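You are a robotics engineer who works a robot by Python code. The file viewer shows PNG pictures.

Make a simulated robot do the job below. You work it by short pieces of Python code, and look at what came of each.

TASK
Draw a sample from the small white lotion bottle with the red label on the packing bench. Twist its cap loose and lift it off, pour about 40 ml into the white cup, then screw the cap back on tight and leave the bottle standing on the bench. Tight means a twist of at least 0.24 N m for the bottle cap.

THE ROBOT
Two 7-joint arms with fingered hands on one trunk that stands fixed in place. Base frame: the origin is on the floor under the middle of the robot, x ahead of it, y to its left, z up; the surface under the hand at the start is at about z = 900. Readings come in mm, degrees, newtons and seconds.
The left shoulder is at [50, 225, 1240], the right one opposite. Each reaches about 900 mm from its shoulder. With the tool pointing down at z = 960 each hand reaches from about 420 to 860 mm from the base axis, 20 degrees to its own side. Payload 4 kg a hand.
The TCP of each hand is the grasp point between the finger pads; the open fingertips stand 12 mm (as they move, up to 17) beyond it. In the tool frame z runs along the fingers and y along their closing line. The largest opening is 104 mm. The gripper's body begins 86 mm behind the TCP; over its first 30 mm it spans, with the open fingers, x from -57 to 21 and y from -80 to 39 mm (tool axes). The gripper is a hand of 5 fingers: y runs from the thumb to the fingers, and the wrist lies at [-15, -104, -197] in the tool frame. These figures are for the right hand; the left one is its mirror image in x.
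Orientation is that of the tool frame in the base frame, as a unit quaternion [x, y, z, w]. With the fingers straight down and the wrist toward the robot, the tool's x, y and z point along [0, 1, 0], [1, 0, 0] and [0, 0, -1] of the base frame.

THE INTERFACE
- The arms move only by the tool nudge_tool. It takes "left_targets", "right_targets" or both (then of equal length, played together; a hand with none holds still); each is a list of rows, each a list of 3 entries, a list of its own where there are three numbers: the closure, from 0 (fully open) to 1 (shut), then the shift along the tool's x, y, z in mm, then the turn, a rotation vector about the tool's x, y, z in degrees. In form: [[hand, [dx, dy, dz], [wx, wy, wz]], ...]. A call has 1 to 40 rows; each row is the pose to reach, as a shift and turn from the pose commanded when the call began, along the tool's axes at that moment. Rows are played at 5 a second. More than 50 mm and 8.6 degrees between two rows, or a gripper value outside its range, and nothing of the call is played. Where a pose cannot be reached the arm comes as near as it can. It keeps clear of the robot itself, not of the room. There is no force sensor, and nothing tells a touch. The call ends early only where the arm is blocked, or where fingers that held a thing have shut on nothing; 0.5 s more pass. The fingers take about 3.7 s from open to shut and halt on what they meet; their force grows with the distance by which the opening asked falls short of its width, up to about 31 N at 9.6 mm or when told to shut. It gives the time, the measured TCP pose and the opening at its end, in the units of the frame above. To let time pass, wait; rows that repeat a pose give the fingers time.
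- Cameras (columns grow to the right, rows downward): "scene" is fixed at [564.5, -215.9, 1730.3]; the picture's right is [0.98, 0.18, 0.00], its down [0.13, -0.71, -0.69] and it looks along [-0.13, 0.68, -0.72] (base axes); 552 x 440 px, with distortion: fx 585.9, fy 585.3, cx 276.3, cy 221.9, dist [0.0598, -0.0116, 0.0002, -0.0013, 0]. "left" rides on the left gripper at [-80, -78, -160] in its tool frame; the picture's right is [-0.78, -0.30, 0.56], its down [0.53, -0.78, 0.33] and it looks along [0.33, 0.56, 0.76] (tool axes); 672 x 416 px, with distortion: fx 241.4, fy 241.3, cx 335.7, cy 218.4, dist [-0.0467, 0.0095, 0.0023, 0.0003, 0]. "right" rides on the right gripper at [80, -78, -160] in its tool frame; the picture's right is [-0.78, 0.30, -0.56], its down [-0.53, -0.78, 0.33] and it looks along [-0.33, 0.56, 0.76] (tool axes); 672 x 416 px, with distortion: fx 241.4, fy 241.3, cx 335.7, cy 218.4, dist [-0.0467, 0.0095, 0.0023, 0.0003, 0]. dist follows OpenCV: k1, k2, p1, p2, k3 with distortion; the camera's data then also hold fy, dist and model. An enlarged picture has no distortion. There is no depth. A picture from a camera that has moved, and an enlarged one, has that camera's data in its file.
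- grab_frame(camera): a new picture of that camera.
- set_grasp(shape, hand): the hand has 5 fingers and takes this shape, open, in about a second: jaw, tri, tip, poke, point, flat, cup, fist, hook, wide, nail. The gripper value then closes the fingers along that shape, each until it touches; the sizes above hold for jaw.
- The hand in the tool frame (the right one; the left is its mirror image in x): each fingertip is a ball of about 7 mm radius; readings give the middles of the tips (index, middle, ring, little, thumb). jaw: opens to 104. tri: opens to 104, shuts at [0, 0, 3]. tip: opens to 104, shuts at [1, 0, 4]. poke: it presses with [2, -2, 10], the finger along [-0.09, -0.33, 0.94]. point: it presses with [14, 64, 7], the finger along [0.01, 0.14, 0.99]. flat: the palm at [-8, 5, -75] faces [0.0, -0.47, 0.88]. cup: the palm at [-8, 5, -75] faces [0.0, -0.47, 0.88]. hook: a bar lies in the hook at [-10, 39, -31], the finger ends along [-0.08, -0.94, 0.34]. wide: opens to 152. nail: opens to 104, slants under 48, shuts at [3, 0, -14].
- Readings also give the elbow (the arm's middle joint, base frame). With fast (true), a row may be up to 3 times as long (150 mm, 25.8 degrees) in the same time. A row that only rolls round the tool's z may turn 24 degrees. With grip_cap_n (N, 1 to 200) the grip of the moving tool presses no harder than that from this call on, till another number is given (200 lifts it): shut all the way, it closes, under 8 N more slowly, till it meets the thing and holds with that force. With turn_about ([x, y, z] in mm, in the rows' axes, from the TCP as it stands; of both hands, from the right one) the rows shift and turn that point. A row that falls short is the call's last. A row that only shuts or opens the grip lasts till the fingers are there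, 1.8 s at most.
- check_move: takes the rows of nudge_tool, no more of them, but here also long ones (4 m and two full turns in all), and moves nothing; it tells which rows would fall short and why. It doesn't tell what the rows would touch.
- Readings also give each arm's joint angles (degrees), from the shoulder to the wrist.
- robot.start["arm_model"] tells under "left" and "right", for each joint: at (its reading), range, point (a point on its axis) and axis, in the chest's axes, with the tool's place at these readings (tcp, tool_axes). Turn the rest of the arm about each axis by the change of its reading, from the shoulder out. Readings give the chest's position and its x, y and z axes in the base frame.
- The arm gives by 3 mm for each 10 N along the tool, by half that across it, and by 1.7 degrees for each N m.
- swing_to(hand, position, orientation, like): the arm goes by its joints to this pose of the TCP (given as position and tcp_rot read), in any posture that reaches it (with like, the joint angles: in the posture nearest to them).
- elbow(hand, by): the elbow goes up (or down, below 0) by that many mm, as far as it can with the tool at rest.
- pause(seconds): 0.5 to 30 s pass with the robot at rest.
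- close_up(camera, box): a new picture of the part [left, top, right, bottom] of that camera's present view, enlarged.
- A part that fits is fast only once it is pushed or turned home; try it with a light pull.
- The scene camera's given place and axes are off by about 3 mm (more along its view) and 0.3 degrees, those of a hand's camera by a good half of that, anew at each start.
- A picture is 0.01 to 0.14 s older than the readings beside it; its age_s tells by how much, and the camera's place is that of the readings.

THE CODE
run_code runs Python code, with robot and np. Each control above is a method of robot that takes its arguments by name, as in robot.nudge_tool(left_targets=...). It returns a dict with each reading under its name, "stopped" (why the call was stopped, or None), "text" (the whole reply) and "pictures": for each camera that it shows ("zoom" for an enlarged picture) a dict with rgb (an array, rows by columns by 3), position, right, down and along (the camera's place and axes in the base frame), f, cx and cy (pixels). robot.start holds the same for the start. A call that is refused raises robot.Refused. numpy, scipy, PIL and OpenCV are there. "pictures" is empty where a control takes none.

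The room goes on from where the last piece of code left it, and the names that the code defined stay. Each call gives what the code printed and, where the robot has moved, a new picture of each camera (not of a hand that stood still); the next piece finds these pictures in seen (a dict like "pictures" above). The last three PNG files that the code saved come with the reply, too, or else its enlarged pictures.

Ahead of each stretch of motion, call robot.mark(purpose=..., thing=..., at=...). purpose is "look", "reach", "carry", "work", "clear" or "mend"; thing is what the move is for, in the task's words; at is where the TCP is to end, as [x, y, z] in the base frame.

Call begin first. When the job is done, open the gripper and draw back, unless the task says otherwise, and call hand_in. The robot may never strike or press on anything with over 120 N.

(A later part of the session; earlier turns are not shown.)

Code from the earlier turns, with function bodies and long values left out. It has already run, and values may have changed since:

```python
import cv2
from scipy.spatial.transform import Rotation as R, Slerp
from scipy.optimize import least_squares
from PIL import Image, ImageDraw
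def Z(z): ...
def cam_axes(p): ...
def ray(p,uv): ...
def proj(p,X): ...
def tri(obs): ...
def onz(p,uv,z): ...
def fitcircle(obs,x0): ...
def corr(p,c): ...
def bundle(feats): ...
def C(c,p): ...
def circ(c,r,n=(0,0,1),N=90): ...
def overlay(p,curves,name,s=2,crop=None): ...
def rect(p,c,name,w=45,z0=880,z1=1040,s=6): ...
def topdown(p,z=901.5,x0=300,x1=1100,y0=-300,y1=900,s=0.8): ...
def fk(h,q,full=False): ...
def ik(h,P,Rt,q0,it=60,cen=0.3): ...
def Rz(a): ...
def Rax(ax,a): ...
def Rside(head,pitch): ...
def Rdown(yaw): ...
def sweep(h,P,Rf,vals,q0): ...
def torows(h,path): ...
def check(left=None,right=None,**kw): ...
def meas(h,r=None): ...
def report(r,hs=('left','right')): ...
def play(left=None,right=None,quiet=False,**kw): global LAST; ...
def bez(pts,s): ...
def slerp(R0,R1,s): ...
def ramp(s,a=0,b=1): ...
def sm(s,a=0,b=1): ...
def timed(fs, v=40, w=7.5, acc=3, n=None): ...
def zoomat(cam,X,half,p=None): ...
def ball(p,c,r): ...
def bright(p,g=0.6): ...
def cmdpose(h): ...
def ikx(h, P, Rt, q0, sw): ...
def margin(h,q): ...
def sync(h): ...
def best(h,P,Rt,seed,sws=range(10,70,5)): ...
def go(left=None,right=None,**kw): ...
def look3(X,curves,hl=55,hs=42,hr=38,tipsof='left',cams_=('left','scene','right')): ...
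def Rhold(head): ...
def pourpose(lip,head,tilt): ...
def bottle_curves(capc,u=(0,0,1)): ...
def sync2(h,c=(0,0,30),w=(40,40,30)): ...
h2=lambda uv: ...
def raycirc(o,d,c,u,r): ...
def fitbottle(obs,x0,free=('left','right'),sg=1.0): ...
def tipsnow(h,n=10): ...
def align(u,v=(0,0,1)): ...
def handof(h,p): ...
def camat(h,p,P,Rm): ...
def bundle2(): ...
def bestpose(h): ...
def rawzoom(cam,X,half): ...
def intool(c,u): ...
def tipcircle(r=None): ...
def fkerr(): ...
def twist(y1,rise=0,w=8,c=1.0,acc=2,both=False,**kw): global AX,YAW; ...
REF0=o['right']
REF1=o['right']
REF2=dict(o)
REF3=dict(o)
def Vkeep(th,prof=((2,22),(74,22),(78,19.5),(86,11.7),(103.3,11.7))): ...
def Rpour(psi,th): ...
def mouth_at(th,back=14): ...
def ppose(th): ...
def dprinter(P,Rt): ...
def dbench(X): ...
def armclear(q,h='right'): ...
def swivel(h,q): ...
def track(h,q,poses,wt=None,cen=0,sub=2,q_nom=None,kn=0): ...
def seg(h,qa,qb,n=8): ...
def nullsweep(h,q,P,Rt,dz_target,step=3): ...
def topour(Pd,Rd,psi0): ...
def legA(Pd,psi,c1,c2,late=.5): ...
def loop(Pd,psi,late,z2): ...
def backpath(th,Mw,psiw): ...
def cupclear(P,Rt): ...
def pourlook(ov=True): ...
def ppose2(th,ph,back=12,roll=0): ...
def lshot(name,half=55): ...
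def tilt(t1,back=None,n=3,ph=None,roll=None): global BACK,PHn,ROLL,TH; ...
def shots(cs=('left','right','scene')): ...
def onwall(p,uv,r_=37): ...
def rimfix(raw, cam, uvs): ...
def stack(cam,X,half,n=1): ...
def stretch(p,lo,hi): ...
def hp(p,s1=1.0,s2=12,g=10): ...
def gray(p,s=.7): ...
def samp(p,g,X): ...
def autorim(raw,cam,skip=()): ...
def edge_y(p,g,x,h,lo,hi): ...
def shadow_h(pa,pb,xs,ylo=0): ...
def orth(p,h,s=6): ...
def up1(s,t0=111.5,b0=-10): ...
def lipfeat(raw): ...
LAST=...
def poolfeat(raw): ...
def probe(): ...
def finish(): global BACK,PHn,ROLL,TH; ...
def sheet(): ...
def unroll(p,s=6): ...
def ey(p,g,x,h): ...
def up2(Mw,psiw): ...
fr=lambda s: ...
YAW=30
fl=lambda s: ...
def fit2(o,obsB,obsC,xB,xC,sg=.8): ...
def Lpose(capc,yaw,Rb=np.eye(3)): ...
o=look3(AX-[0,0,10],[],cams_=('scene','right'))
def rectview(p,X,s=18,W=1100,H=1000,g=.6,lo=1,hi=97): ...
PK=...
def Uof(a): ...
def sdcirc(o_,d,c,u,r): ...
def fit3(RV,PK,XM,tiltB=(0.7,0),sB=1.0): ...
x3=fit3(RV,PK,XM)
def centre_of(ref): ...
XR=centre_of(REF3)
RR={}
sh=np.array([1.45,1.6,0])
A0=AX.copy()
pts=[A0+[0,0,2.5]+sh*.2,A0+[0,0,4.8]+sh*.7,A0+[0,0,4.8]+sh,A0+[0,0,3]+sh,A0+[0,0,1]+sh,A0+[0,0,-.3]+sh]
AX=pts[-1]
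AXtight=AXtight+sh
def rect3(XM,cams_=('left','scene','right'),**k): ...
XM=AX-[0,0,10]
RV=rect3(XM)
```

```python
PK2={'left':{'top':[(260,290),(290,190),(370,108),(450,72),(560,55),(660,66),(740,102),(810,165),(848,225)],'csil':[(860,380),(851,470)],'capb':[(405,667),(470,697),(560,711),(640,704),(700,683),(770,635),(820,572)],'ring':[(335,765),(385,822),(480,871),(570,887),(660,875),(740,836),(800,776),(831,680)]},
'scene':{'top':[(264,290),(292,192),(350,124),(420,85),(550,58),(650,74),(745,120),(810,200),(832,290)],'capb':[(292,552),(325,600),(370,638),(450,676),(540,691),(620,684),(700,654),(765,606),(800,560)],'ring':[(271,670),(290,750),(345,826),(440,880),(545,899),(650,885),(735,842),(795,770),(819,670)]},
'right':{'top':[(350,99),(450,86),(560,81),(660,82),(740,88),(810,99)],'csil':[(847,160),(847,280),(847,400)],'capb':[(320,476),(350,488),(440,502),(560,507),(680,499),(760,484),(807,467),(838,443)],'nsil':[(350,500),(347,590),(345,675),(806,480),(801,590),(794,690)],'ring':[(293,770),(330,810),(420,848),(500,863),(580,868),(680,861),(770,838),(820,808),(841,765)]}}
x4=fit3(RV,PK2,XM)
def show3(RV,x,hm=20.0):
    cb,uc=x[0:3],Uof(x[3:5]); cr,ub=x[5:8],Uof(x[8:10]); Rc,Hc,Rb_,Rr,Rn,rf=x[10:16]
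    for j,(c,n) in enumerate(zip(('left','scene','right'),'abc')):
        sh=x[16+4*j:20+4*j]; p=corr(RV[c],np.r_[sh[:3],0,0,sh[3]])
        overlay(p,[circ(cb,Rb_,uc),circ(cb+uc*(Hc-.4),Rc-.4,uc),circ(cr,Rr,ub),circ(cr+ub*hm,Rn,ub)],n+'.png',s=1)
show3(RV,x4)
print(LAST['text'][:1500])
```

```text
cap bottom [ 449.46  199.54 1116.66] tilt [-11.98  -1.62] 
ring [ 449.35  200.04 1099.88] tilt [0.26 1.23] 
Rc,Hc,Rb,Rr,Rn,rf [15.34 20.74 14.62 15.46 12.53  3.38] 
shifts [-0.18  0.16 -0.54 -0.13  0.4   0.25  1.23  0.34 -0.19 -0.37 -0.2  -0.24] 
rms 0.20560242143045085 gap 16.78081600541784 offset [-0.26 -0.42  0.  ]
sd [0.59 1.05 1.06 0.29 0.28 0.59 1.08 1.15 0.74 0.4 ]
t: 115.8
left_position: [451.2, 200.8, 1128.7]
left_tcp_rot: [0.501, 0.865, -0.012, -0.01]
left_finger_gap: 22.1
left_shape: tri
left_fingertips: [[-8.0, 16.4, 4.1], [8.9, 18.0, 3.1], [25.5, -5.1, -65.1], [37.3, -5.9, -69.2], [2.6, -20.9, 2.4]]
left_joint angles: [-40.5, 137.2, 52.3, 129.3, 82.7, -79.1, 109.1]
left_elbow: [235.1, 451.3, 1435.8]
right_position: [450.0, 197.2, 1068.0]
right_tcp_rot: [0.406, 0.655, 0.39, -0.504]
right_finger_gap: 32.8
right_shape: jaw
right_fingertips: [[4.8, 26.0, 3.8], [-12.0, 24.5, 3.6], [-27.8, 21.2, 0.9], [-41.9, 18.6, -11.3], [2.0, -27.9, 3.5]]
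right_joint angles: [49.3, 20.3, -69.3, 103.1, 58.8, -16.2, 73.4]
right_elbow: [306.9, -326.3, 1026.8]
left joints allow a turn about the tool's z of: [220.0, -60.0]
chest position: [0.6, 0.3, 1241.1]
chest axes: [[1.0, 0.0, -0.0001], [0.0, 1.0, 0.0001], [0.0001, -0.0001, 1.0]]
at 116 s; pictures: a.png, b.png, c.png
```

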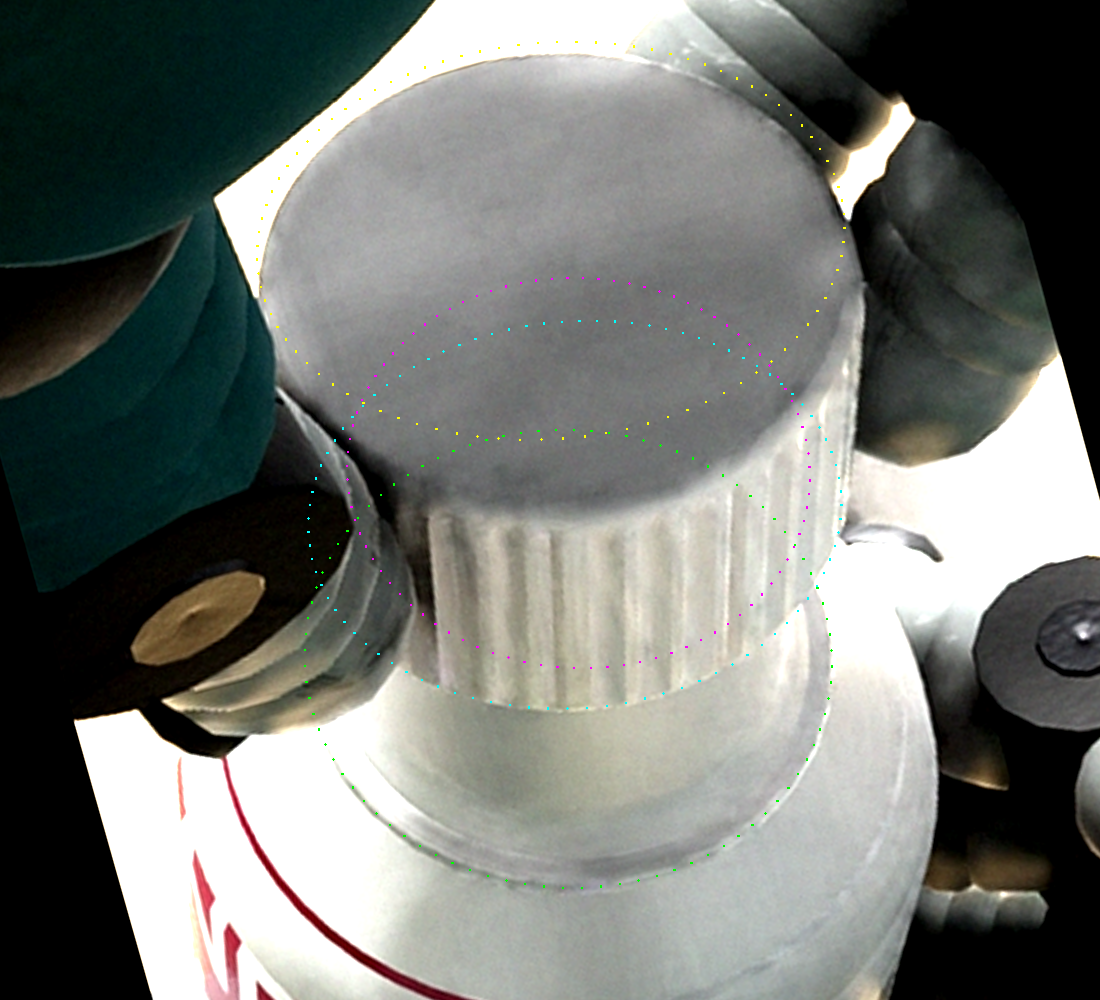

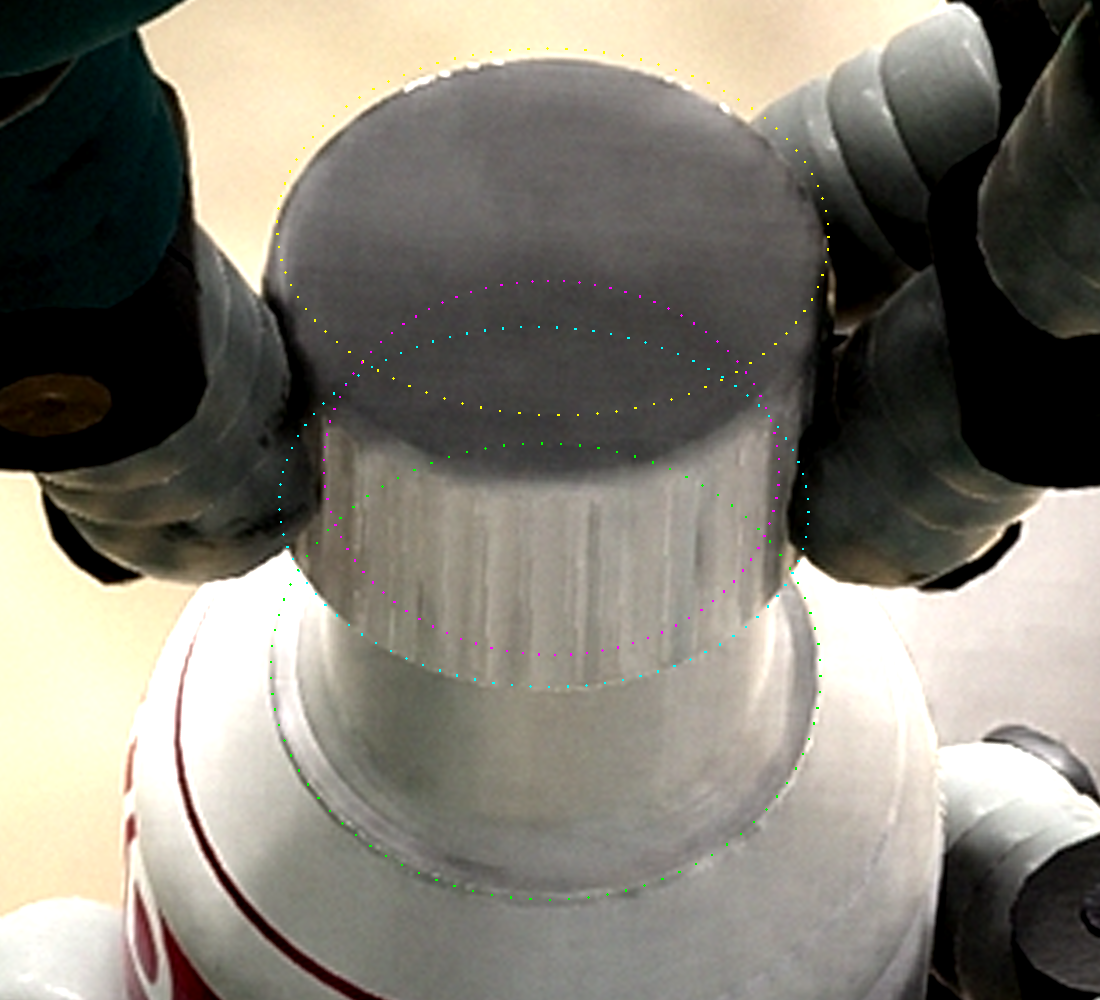

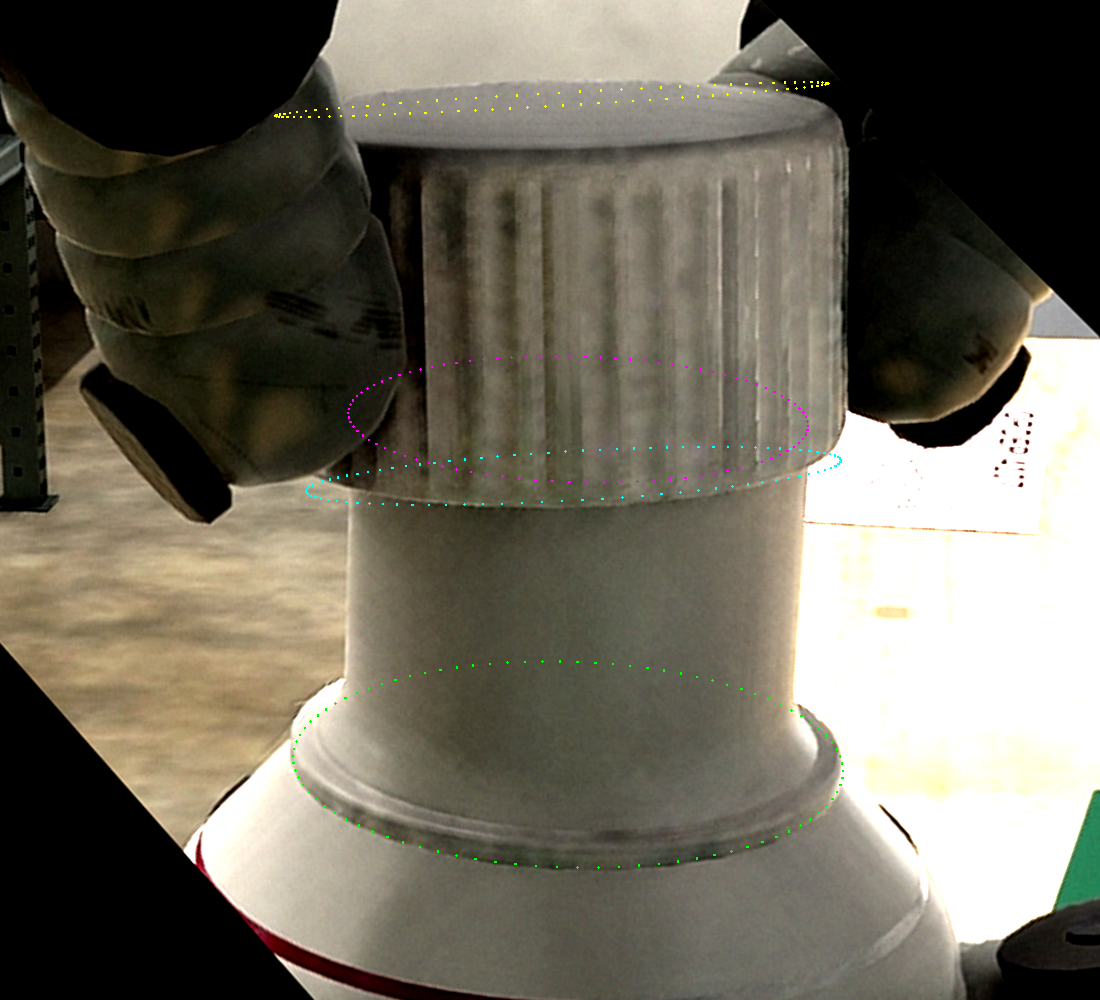

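```python
SHAPE=x3[10:16].copy()
def fit3(RV,PK,x0,tiltB=(0.4,1.0),sB=1.0,sS=.15):
    cs=list(PK)
    def res(x):
        cb,uc=x[0:3],Uof(x[3:5]); cr,ub=x[5:8],Uof(x[8:10]); Rc,Hc,Rb_,Rr,Rn,rf=x[10:16]; r=list((x[10:16]-SHAPE)*.15/sS)+[(x[8]-tiltB[0])*.15/sB,(x[9]-tiltB[1])*.15/sB]
        for j,cam in enumerate(cs):
            sh=x[16+4*j:20+4*j]; p=corr(RV[cam],np.r_[sh[:3],0,0,sh[3]]); r+=list(sh*.15/np.array([1,1,2,.3]))
            for k,uvs in PK[cam].items():
                for uv in uvs:
                    o_,d=ray(p,uv)
                    if k=='top': r.append(sdcirc(o_,d,cb+uc*(Hc-rf),uc,Rc-rf)-rf)
                    elif k=='capb': r.append(sdcirc(o_,d,cb,uc,Rb_))
                    elif k=='ring': r.append(sdcirc(o_,d,cr,ub,Rr))
                    else:
                        c,u,rr=(cb,uc,Rc) if k=='csil' else (cr,ub,Rn); n=np.cross(u,d); r.append(abs((c-o_)@n)/np.linalg.norm(n)-rr)
        return r
    s=least_squares(res,np.r_[x0[:10],SHAPE,np.zeros(4*len(cs))]); x=s.x
    cb,uc=x[0:3],Uof(x[3:5]); cr,ub=x[5:8],Uof(x[8:10]); h=(cb-cr)@ub; off=cb-cr-h*ub
    print('cap bottom',cb,'tilt',x[3:5],'\nring',cr,'tilt',x[8:10],'\nRc,Hc,Rb,Rr,Rn,rf',x[10:16],'\nshifts',x[16:],'\nrms',np.sqrt(np.mean(s.fun**2)),'gap',h,'offset',off)
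    return x
x4=fit3(RV,PK2,np.r_[449.5,200,1118.2,-3,-1,449.35,200,1099.9,.3,1.2])
show3(RV,x4)
# the bare neck: where is the mouth against the ring?
PKm={'left':{'mouth':[(333,400),(360,490),(430,570),(500,602),(570,611),(650,597),(730,555),(790,478),(806,400),(780,318)],'ring':[(290,570),(320,675),(400,760),(480,796),(560,807),(650,792),(740,745),(800,670),(830,550)]},
'scene':{'mouth':[(325,410),(345,335),(385,287),(350,500),(420,570),(490,598),(560,604),(640,588),(720,538),(770,465),(780,410),(760,345)],'ring':[(278,600),(300,695),(370,778),(460,820),(550,833),(650,818),(740,770),(800,700),(828,590)]},
'right':{'mouth':[(330,315),(360,285),(440,260),(560,250),(670,260),(750,283),(791,322),(750,362),(670,384),(560,391),(450,380),(370,355)],'ring':[(279,645),(320,706),(400,742),(480,756),(560,760),(660,753),(750,728),(810,690),(833,645)]}}
def resm(x):
    r=[(x[6]-0)*.1,(x[7]-0)*.1]
    for j,cam in enumerate(PKm):
        sh=x[9+4*j:13+4*j]; p=corr(RR[cam],np.r_[sh[:3],0,0,sh[3]]); r+=list(sh*.15/np.array([1,1,2,.3]))
        for k,uvs in PKm[cam].items():
            for uv in uvs:
                o_,d=ray(p,uv); r.append(sdcirc(o_,d,x[:3],Uof(x[6:8]),x[8]) if k=='mouth' else sdcirc(o_,d,x[3:6],Uof(x[6:8]),SHAPE[3]))
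    return r
s=least_squares(resm,np.r_[XR+[0,0,10],XR-[0,0,10],0,0,12.5,np.zeros(12)]); xm=s.x; print(xm,np.sqrt(np.mean(s.fun**2)),'mouth-ring',xm[:3]-xm[3:6])
```

```text
cap bottom [ 449.25  201.02 1117.74] tilt [-3.26 -0.64] 
ring [ 449.34  200.64 1099.17] tilt [0.38 1.63] 
Rc,Hc,Rb,Rr,Rn,rf [15.44 18.01 15.11 15.49 12.58  1.41] 
shifts [-0.25 -0.05 -0.57  0.13  0.43  0.13  0.01 -0.14 -0.18  0.09 -0.16  0.02] 
rms 0.07076011354640835 gap 18.55601706743191 offset [-0.62  0.5   0.02]
[ 445.52  189.94 1088.78  445.51  190.46 1069.57    1.39   -0.83   12.44
   -0.04    0.57    0.14   -0.18    0.14   -0.39    0.45   -0.09    0.31
   -0.23    0.42    0.03] 0.08336999316058616 mouth-ring [ 0.01 -0.51 19.21]
at 116 s; pictures: a.png, b.png, c.png
```

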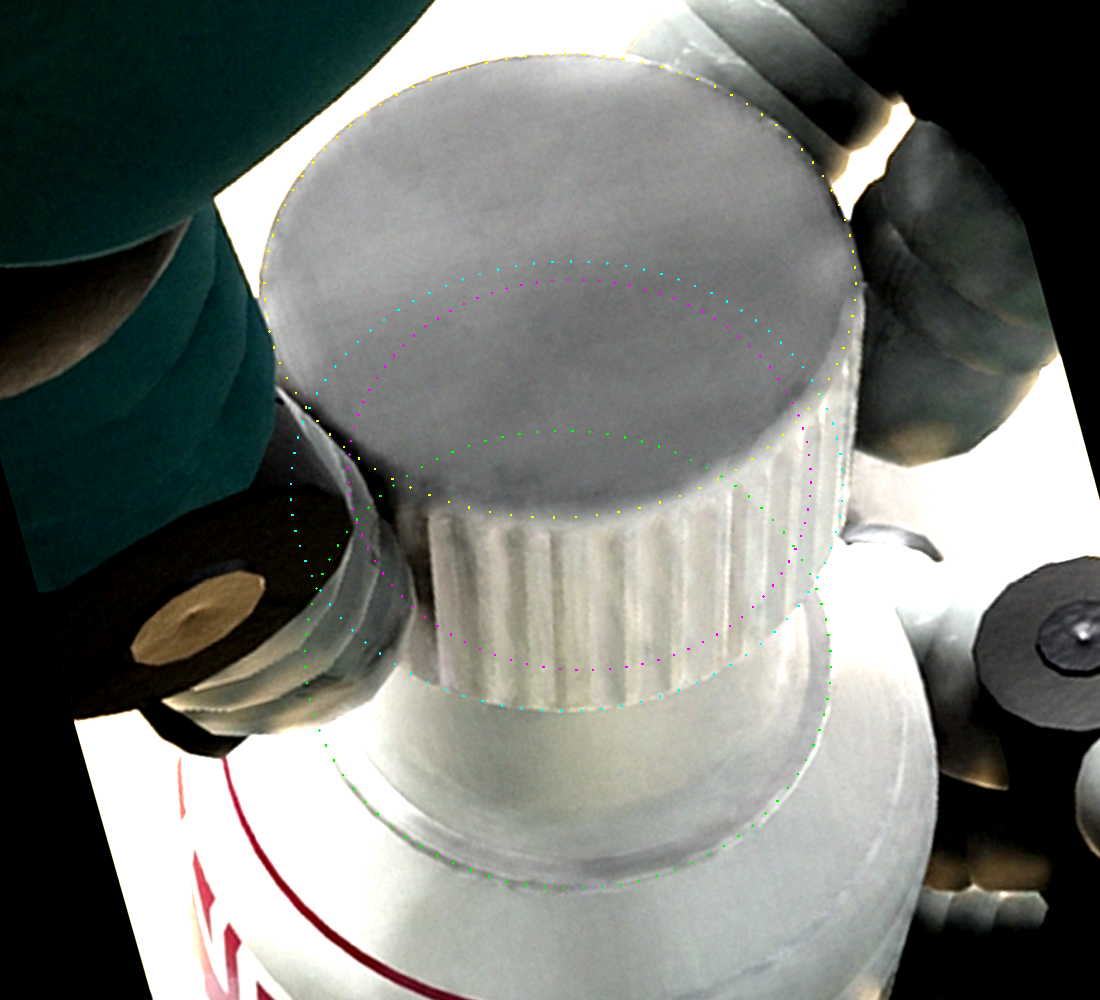

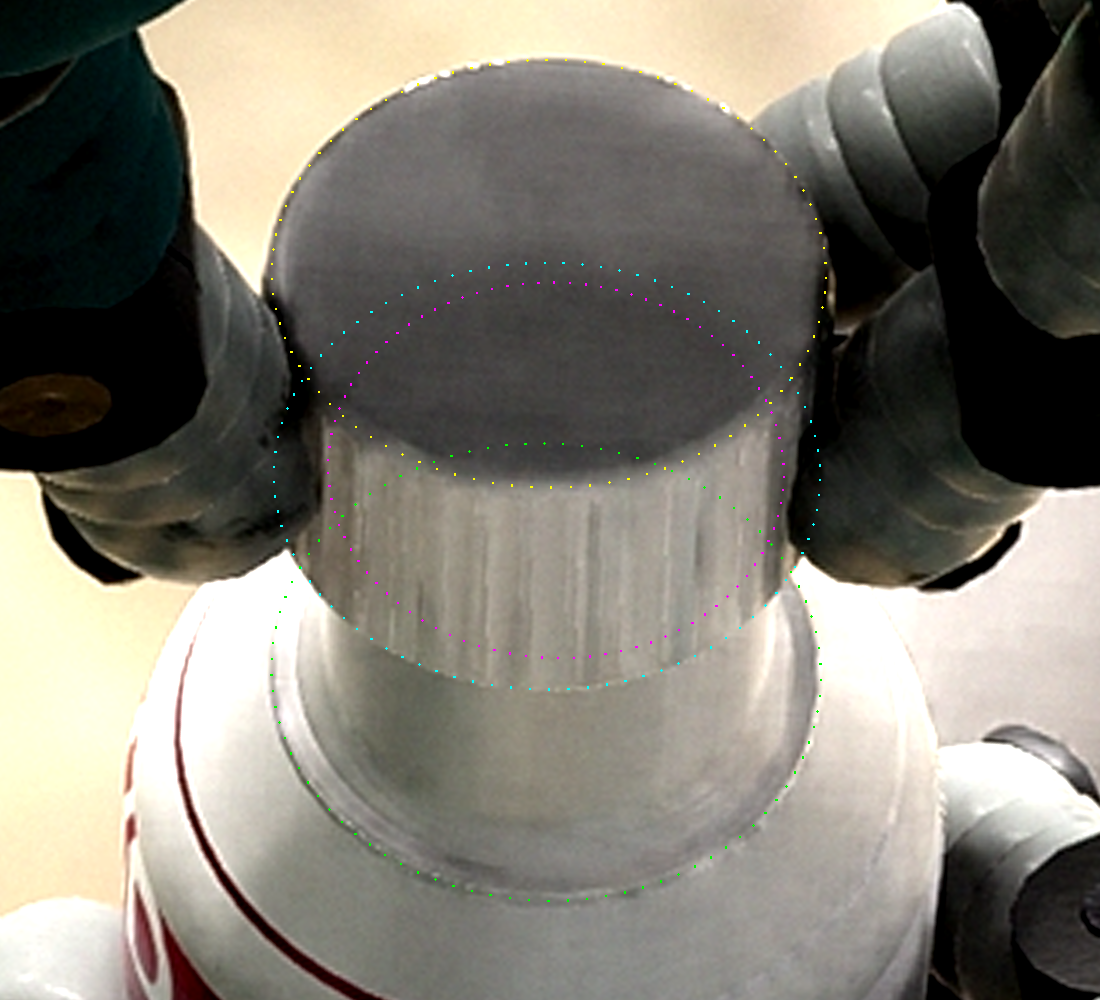

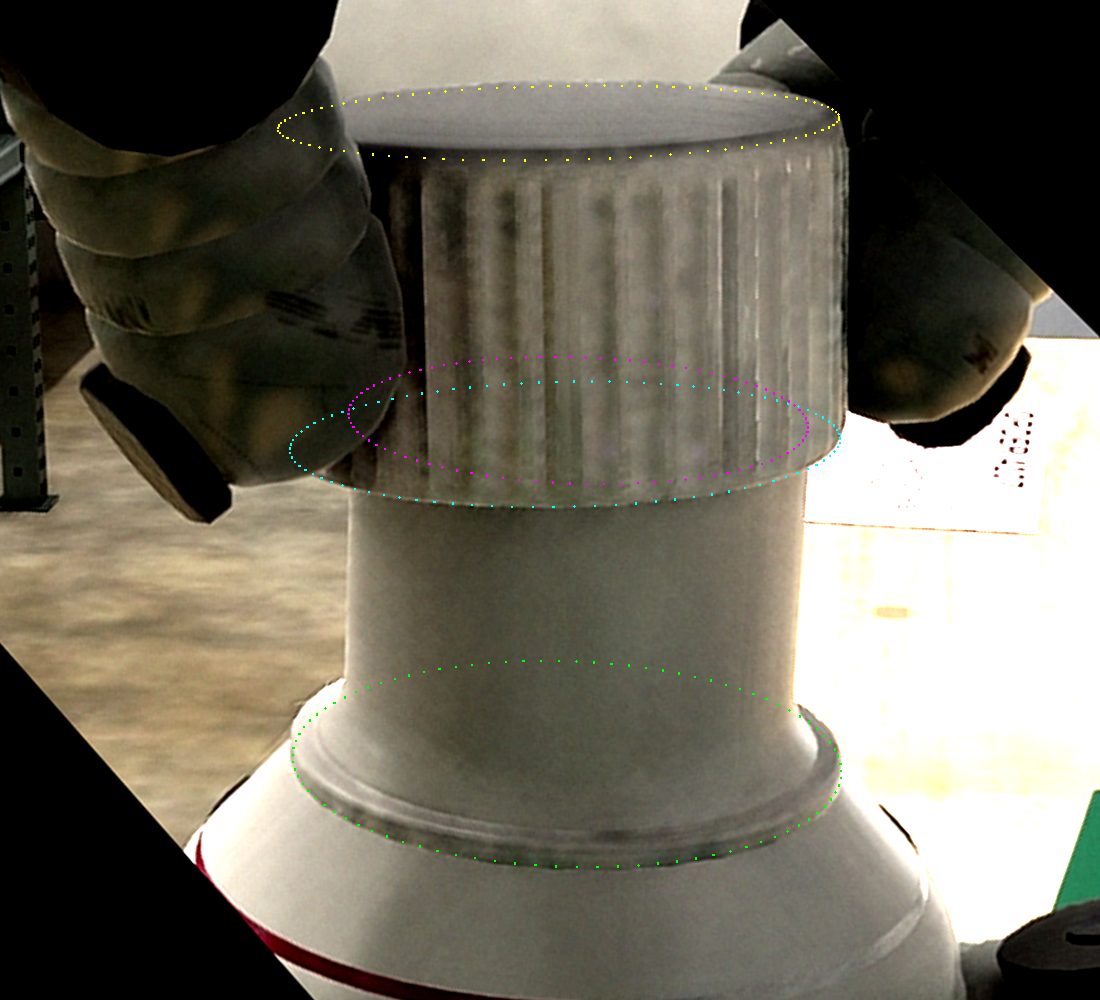

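```python
sh=np.array([1.7,-1.6,0]); A0=AX.copy()
pts=[A0+[0,0,.6]+sh*.35,A0+[0,0,1.0]+sh*.7,A0+[0,0,.8]+sh,A0+[0,0,0]+sh,A0+[0,0,-1]+sh]
robot.mark(purpose='mend',thing='bottle cap',at=list(map(float,Lpose(pts[-1],YAW)[0])))
r=go(left=[(*Lpose(p_,YAW),1.0) for p_ in pts])
AX=pts[-1]
print(tipcircle()); fkerr()
XM=np.array([449.3,200.6,1114.]); RV=rect3(XM)
```

```text
t 117.1 stopped None
left pos [ 452.2  200.3 1128.3] err [0.23 1.42 0.74] rot err [-0.26  0.13 -0.02] gap 22.3
   tips [[-8.6, 16.9, 4.2], [8.9, 18.0, 3.1], [25.5, -5.1, -65.1], [37.3, -5.9, -69.2], [0.5, -21.0, 2.6]] 
   q [-40.8, 137.6, 52.2, 129.0, 82.7, -79.0, 109.3] elbow [236.5, 447.7, 1439.4]
(array([ 1.3 , -0.77, 20.25]), array([119.25,  67.94, -92.25]))
left fk err [-0.13  1.1   0.54] [-0.29  0.2   0.07]
right fk err [-0.04  0.19  0.67] [-0.02  0.1   0.05]
at 117 s; pictures: scene, a.png, b.png, c.png
```

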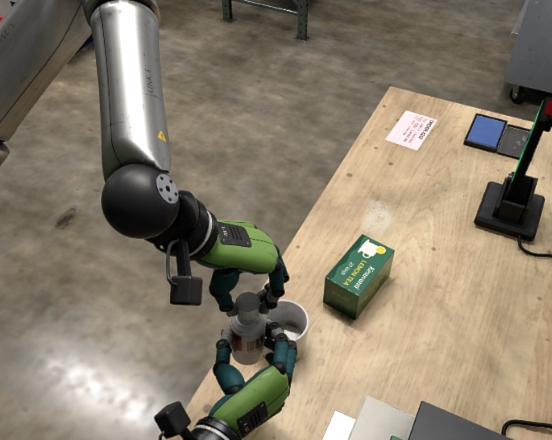

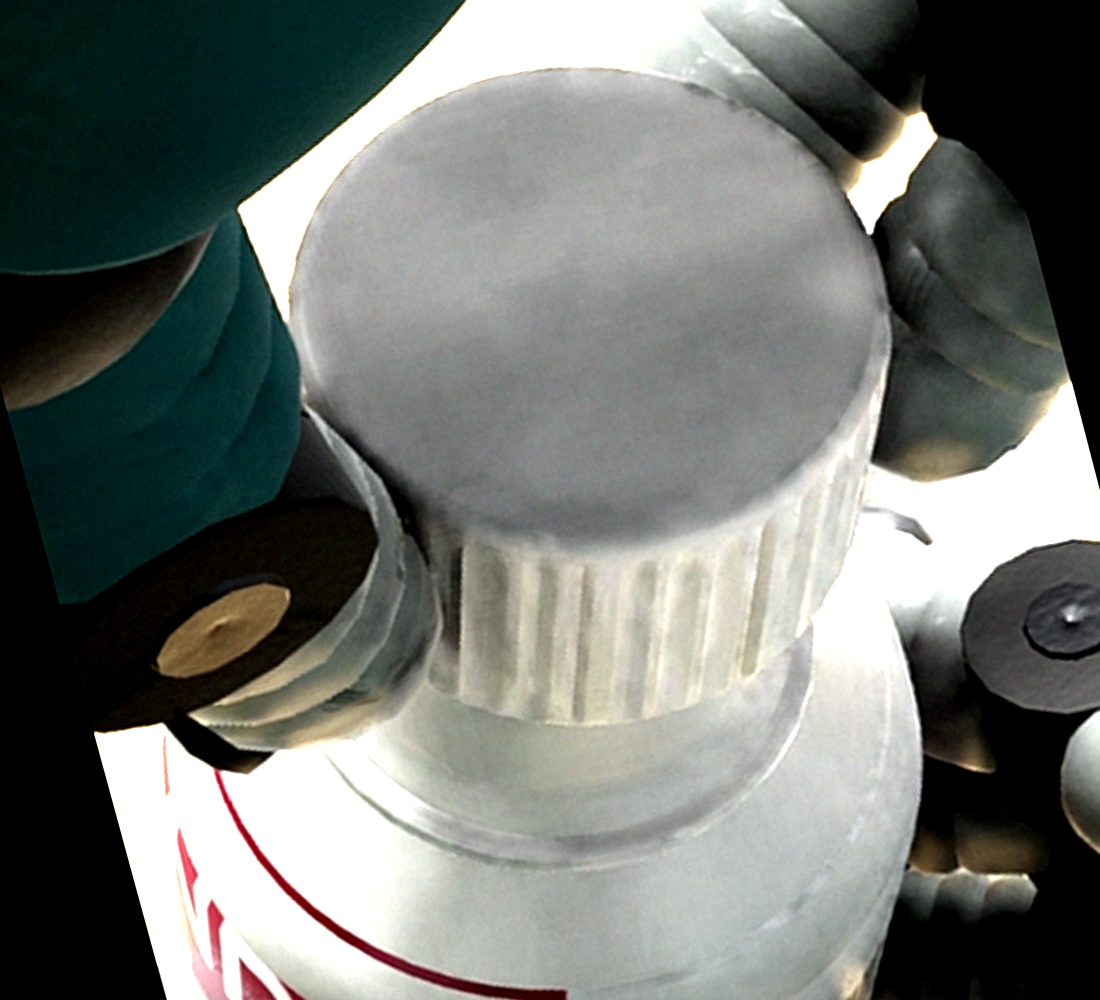

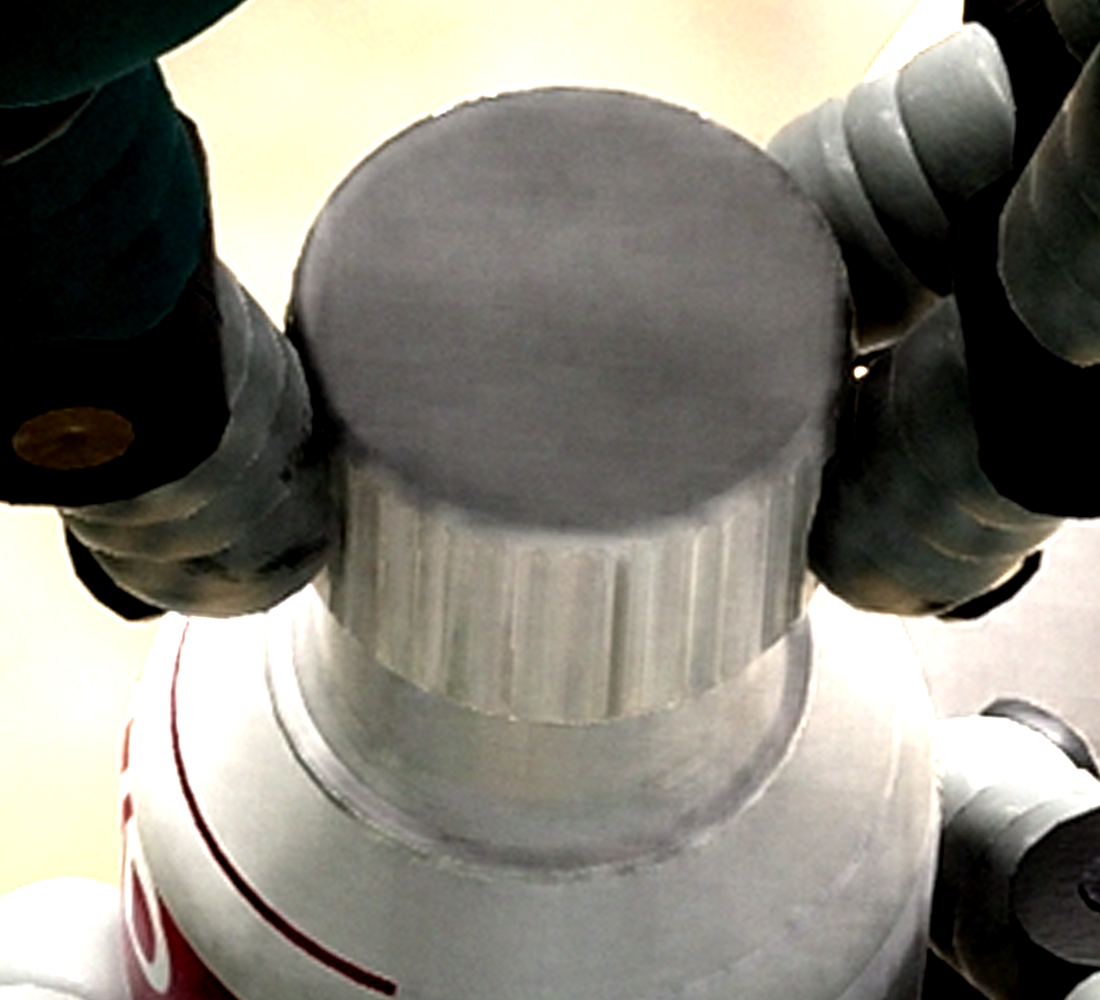

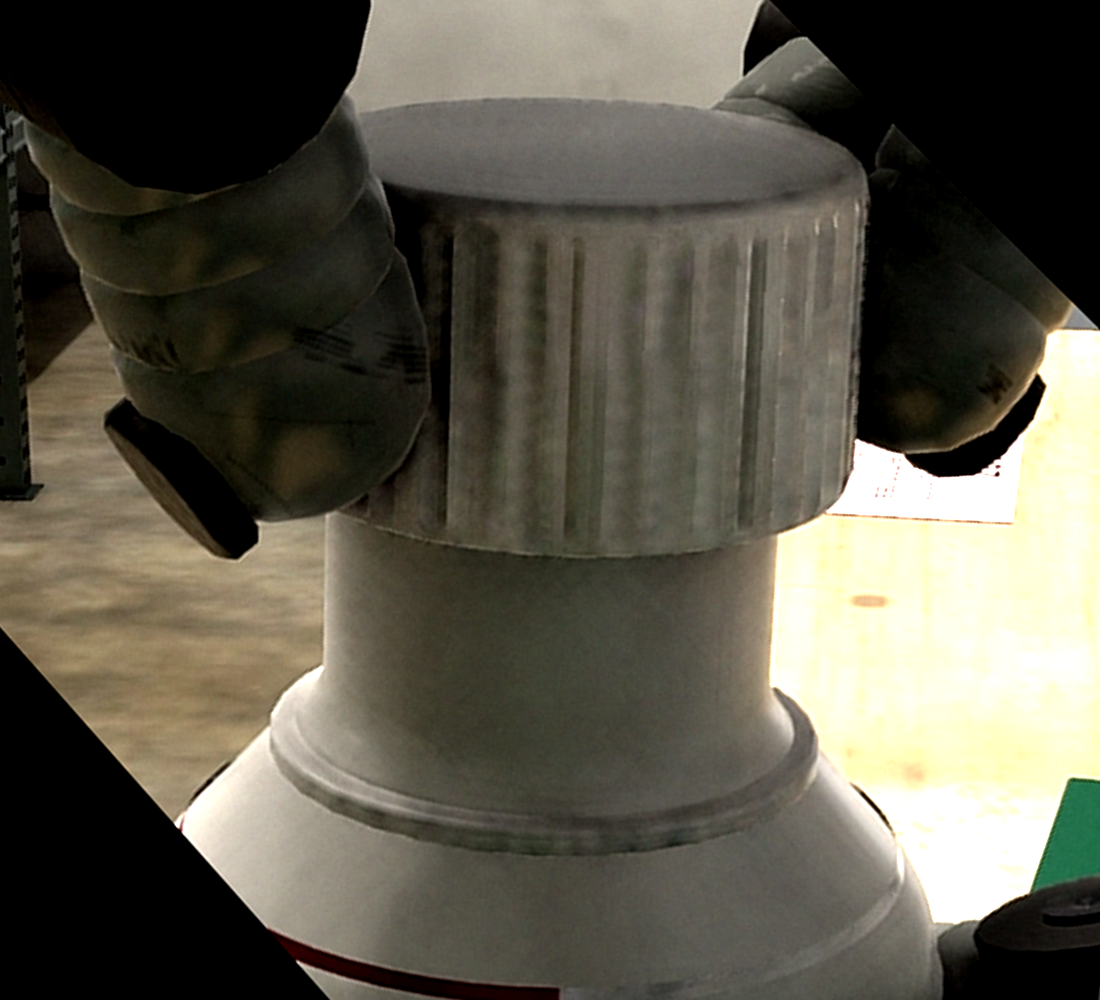

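```python
sh=np.array([-1.1,0.7,0]); A0=AX.copy()
pts=[A0+[0,0,-9*s_]+sh*min(1,s_*1.3) for s_ in (.1,.28,.5,.72,.9,1)]
robot.mark(purpose='carry',thing='bottle cap',at=list(map(float,Lpose(pts[-1],YAW)[0])))
r=go(left=[(*Lpose(p_,YAW),1.0) for p_ in pts])
AX=pts[-1]
print(tipcircle()); fkerr()
XM=np.array([449.3,200.6,1110.]); RV=rect3(XM)
```

```text
t 118.5 stopped None
left pos [ 450.5  200.3 1119.1] err [-0.37  0.72  0.54] rot err [-0.26  0.13 -0.02] gap 22.0
   tips [[-8.3, 17.4, 4.0], [8.9, 18.0, 3.1], [25.5, -5.1, -65.1], [37.3, -5.9, -69.2], [0.5, -21.0, 2.6]] 
   q [-41.6, 137.7, 51.5, 129.7, 81.3, -78.4, 110.5] elbow [238.1, 448.8, 1433.0]
(array([ 0.94, -0.69, 20.31]), array([117.06,  66.94, -91.25]))
left fk err [-0.12  0.52  0.46] [-0.3   0.16 -0.03]
right fk err [ 0.67  0.02 -0.27] [-0.17  0.16 -0.02]
at 118 s; pictures: scene, left, a.png, b.png, c.png
```

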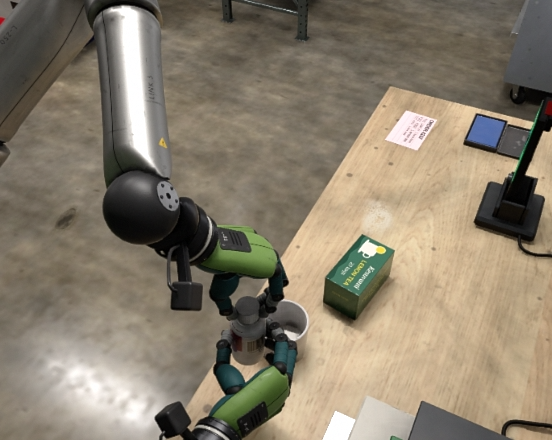

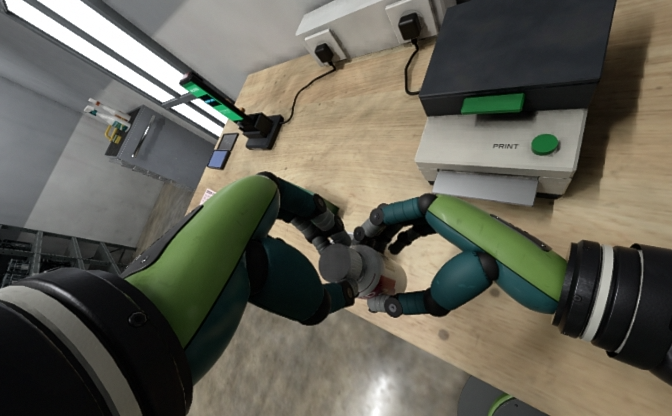

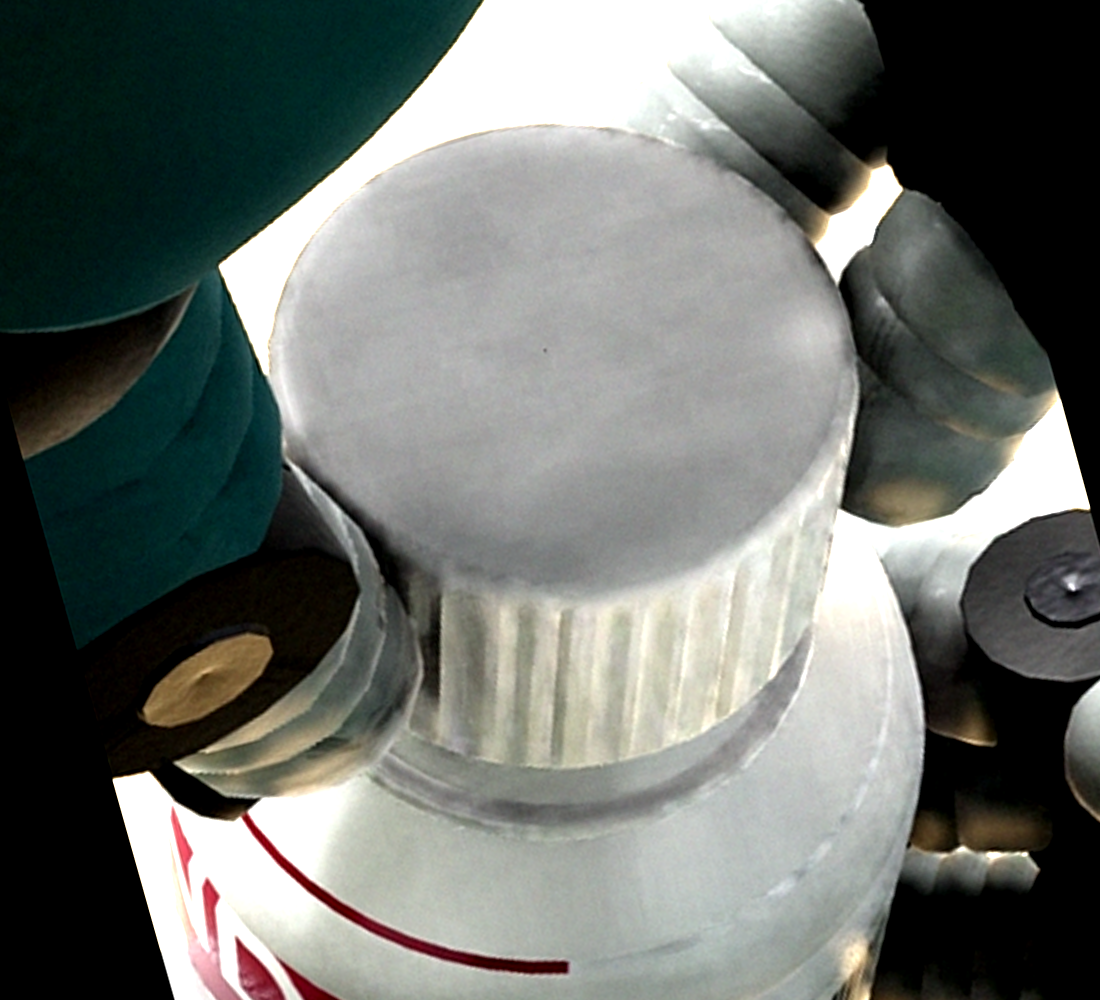

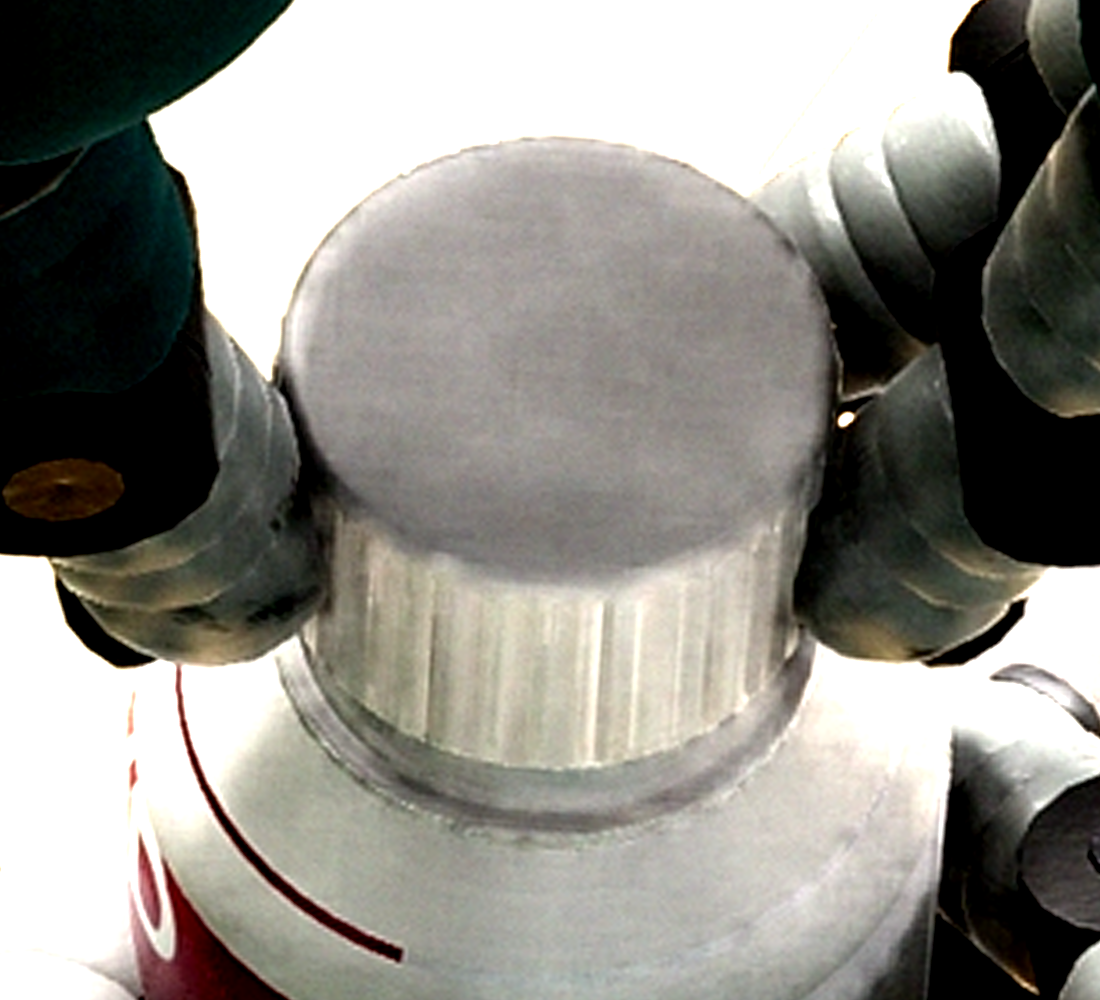

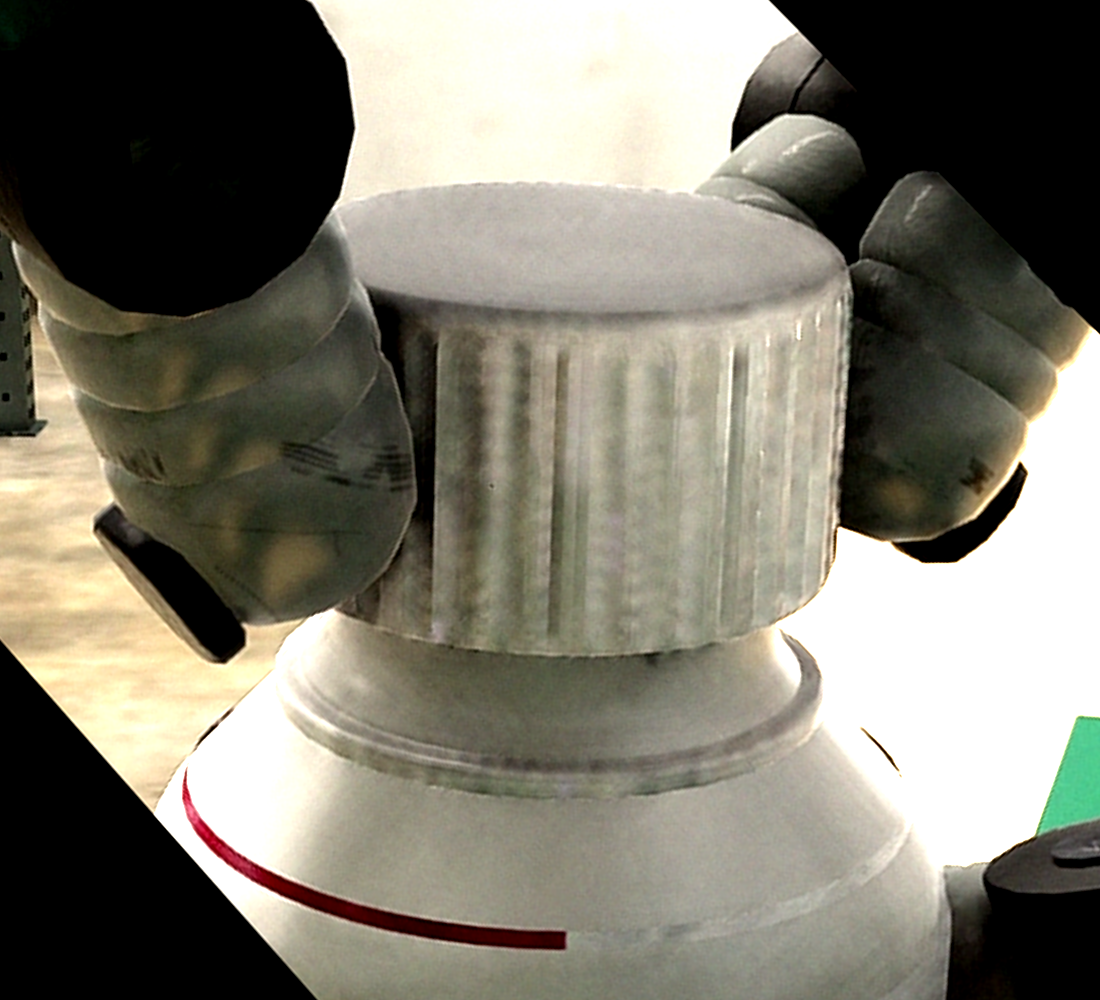

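```python
XRr=np.array([445.5,190.4,1080.])
ims=[]
for ref in (REF0,REF1,REF2['right']):
    q=rectview(C('right',ref),XRr); ims.append(q['rgb'])
for im,n in zip(ims,'abc'): Image.fromarray(im).save(n+'.png')
```

```text
at 118 s; pictures: a.png, b.png, c.png
```

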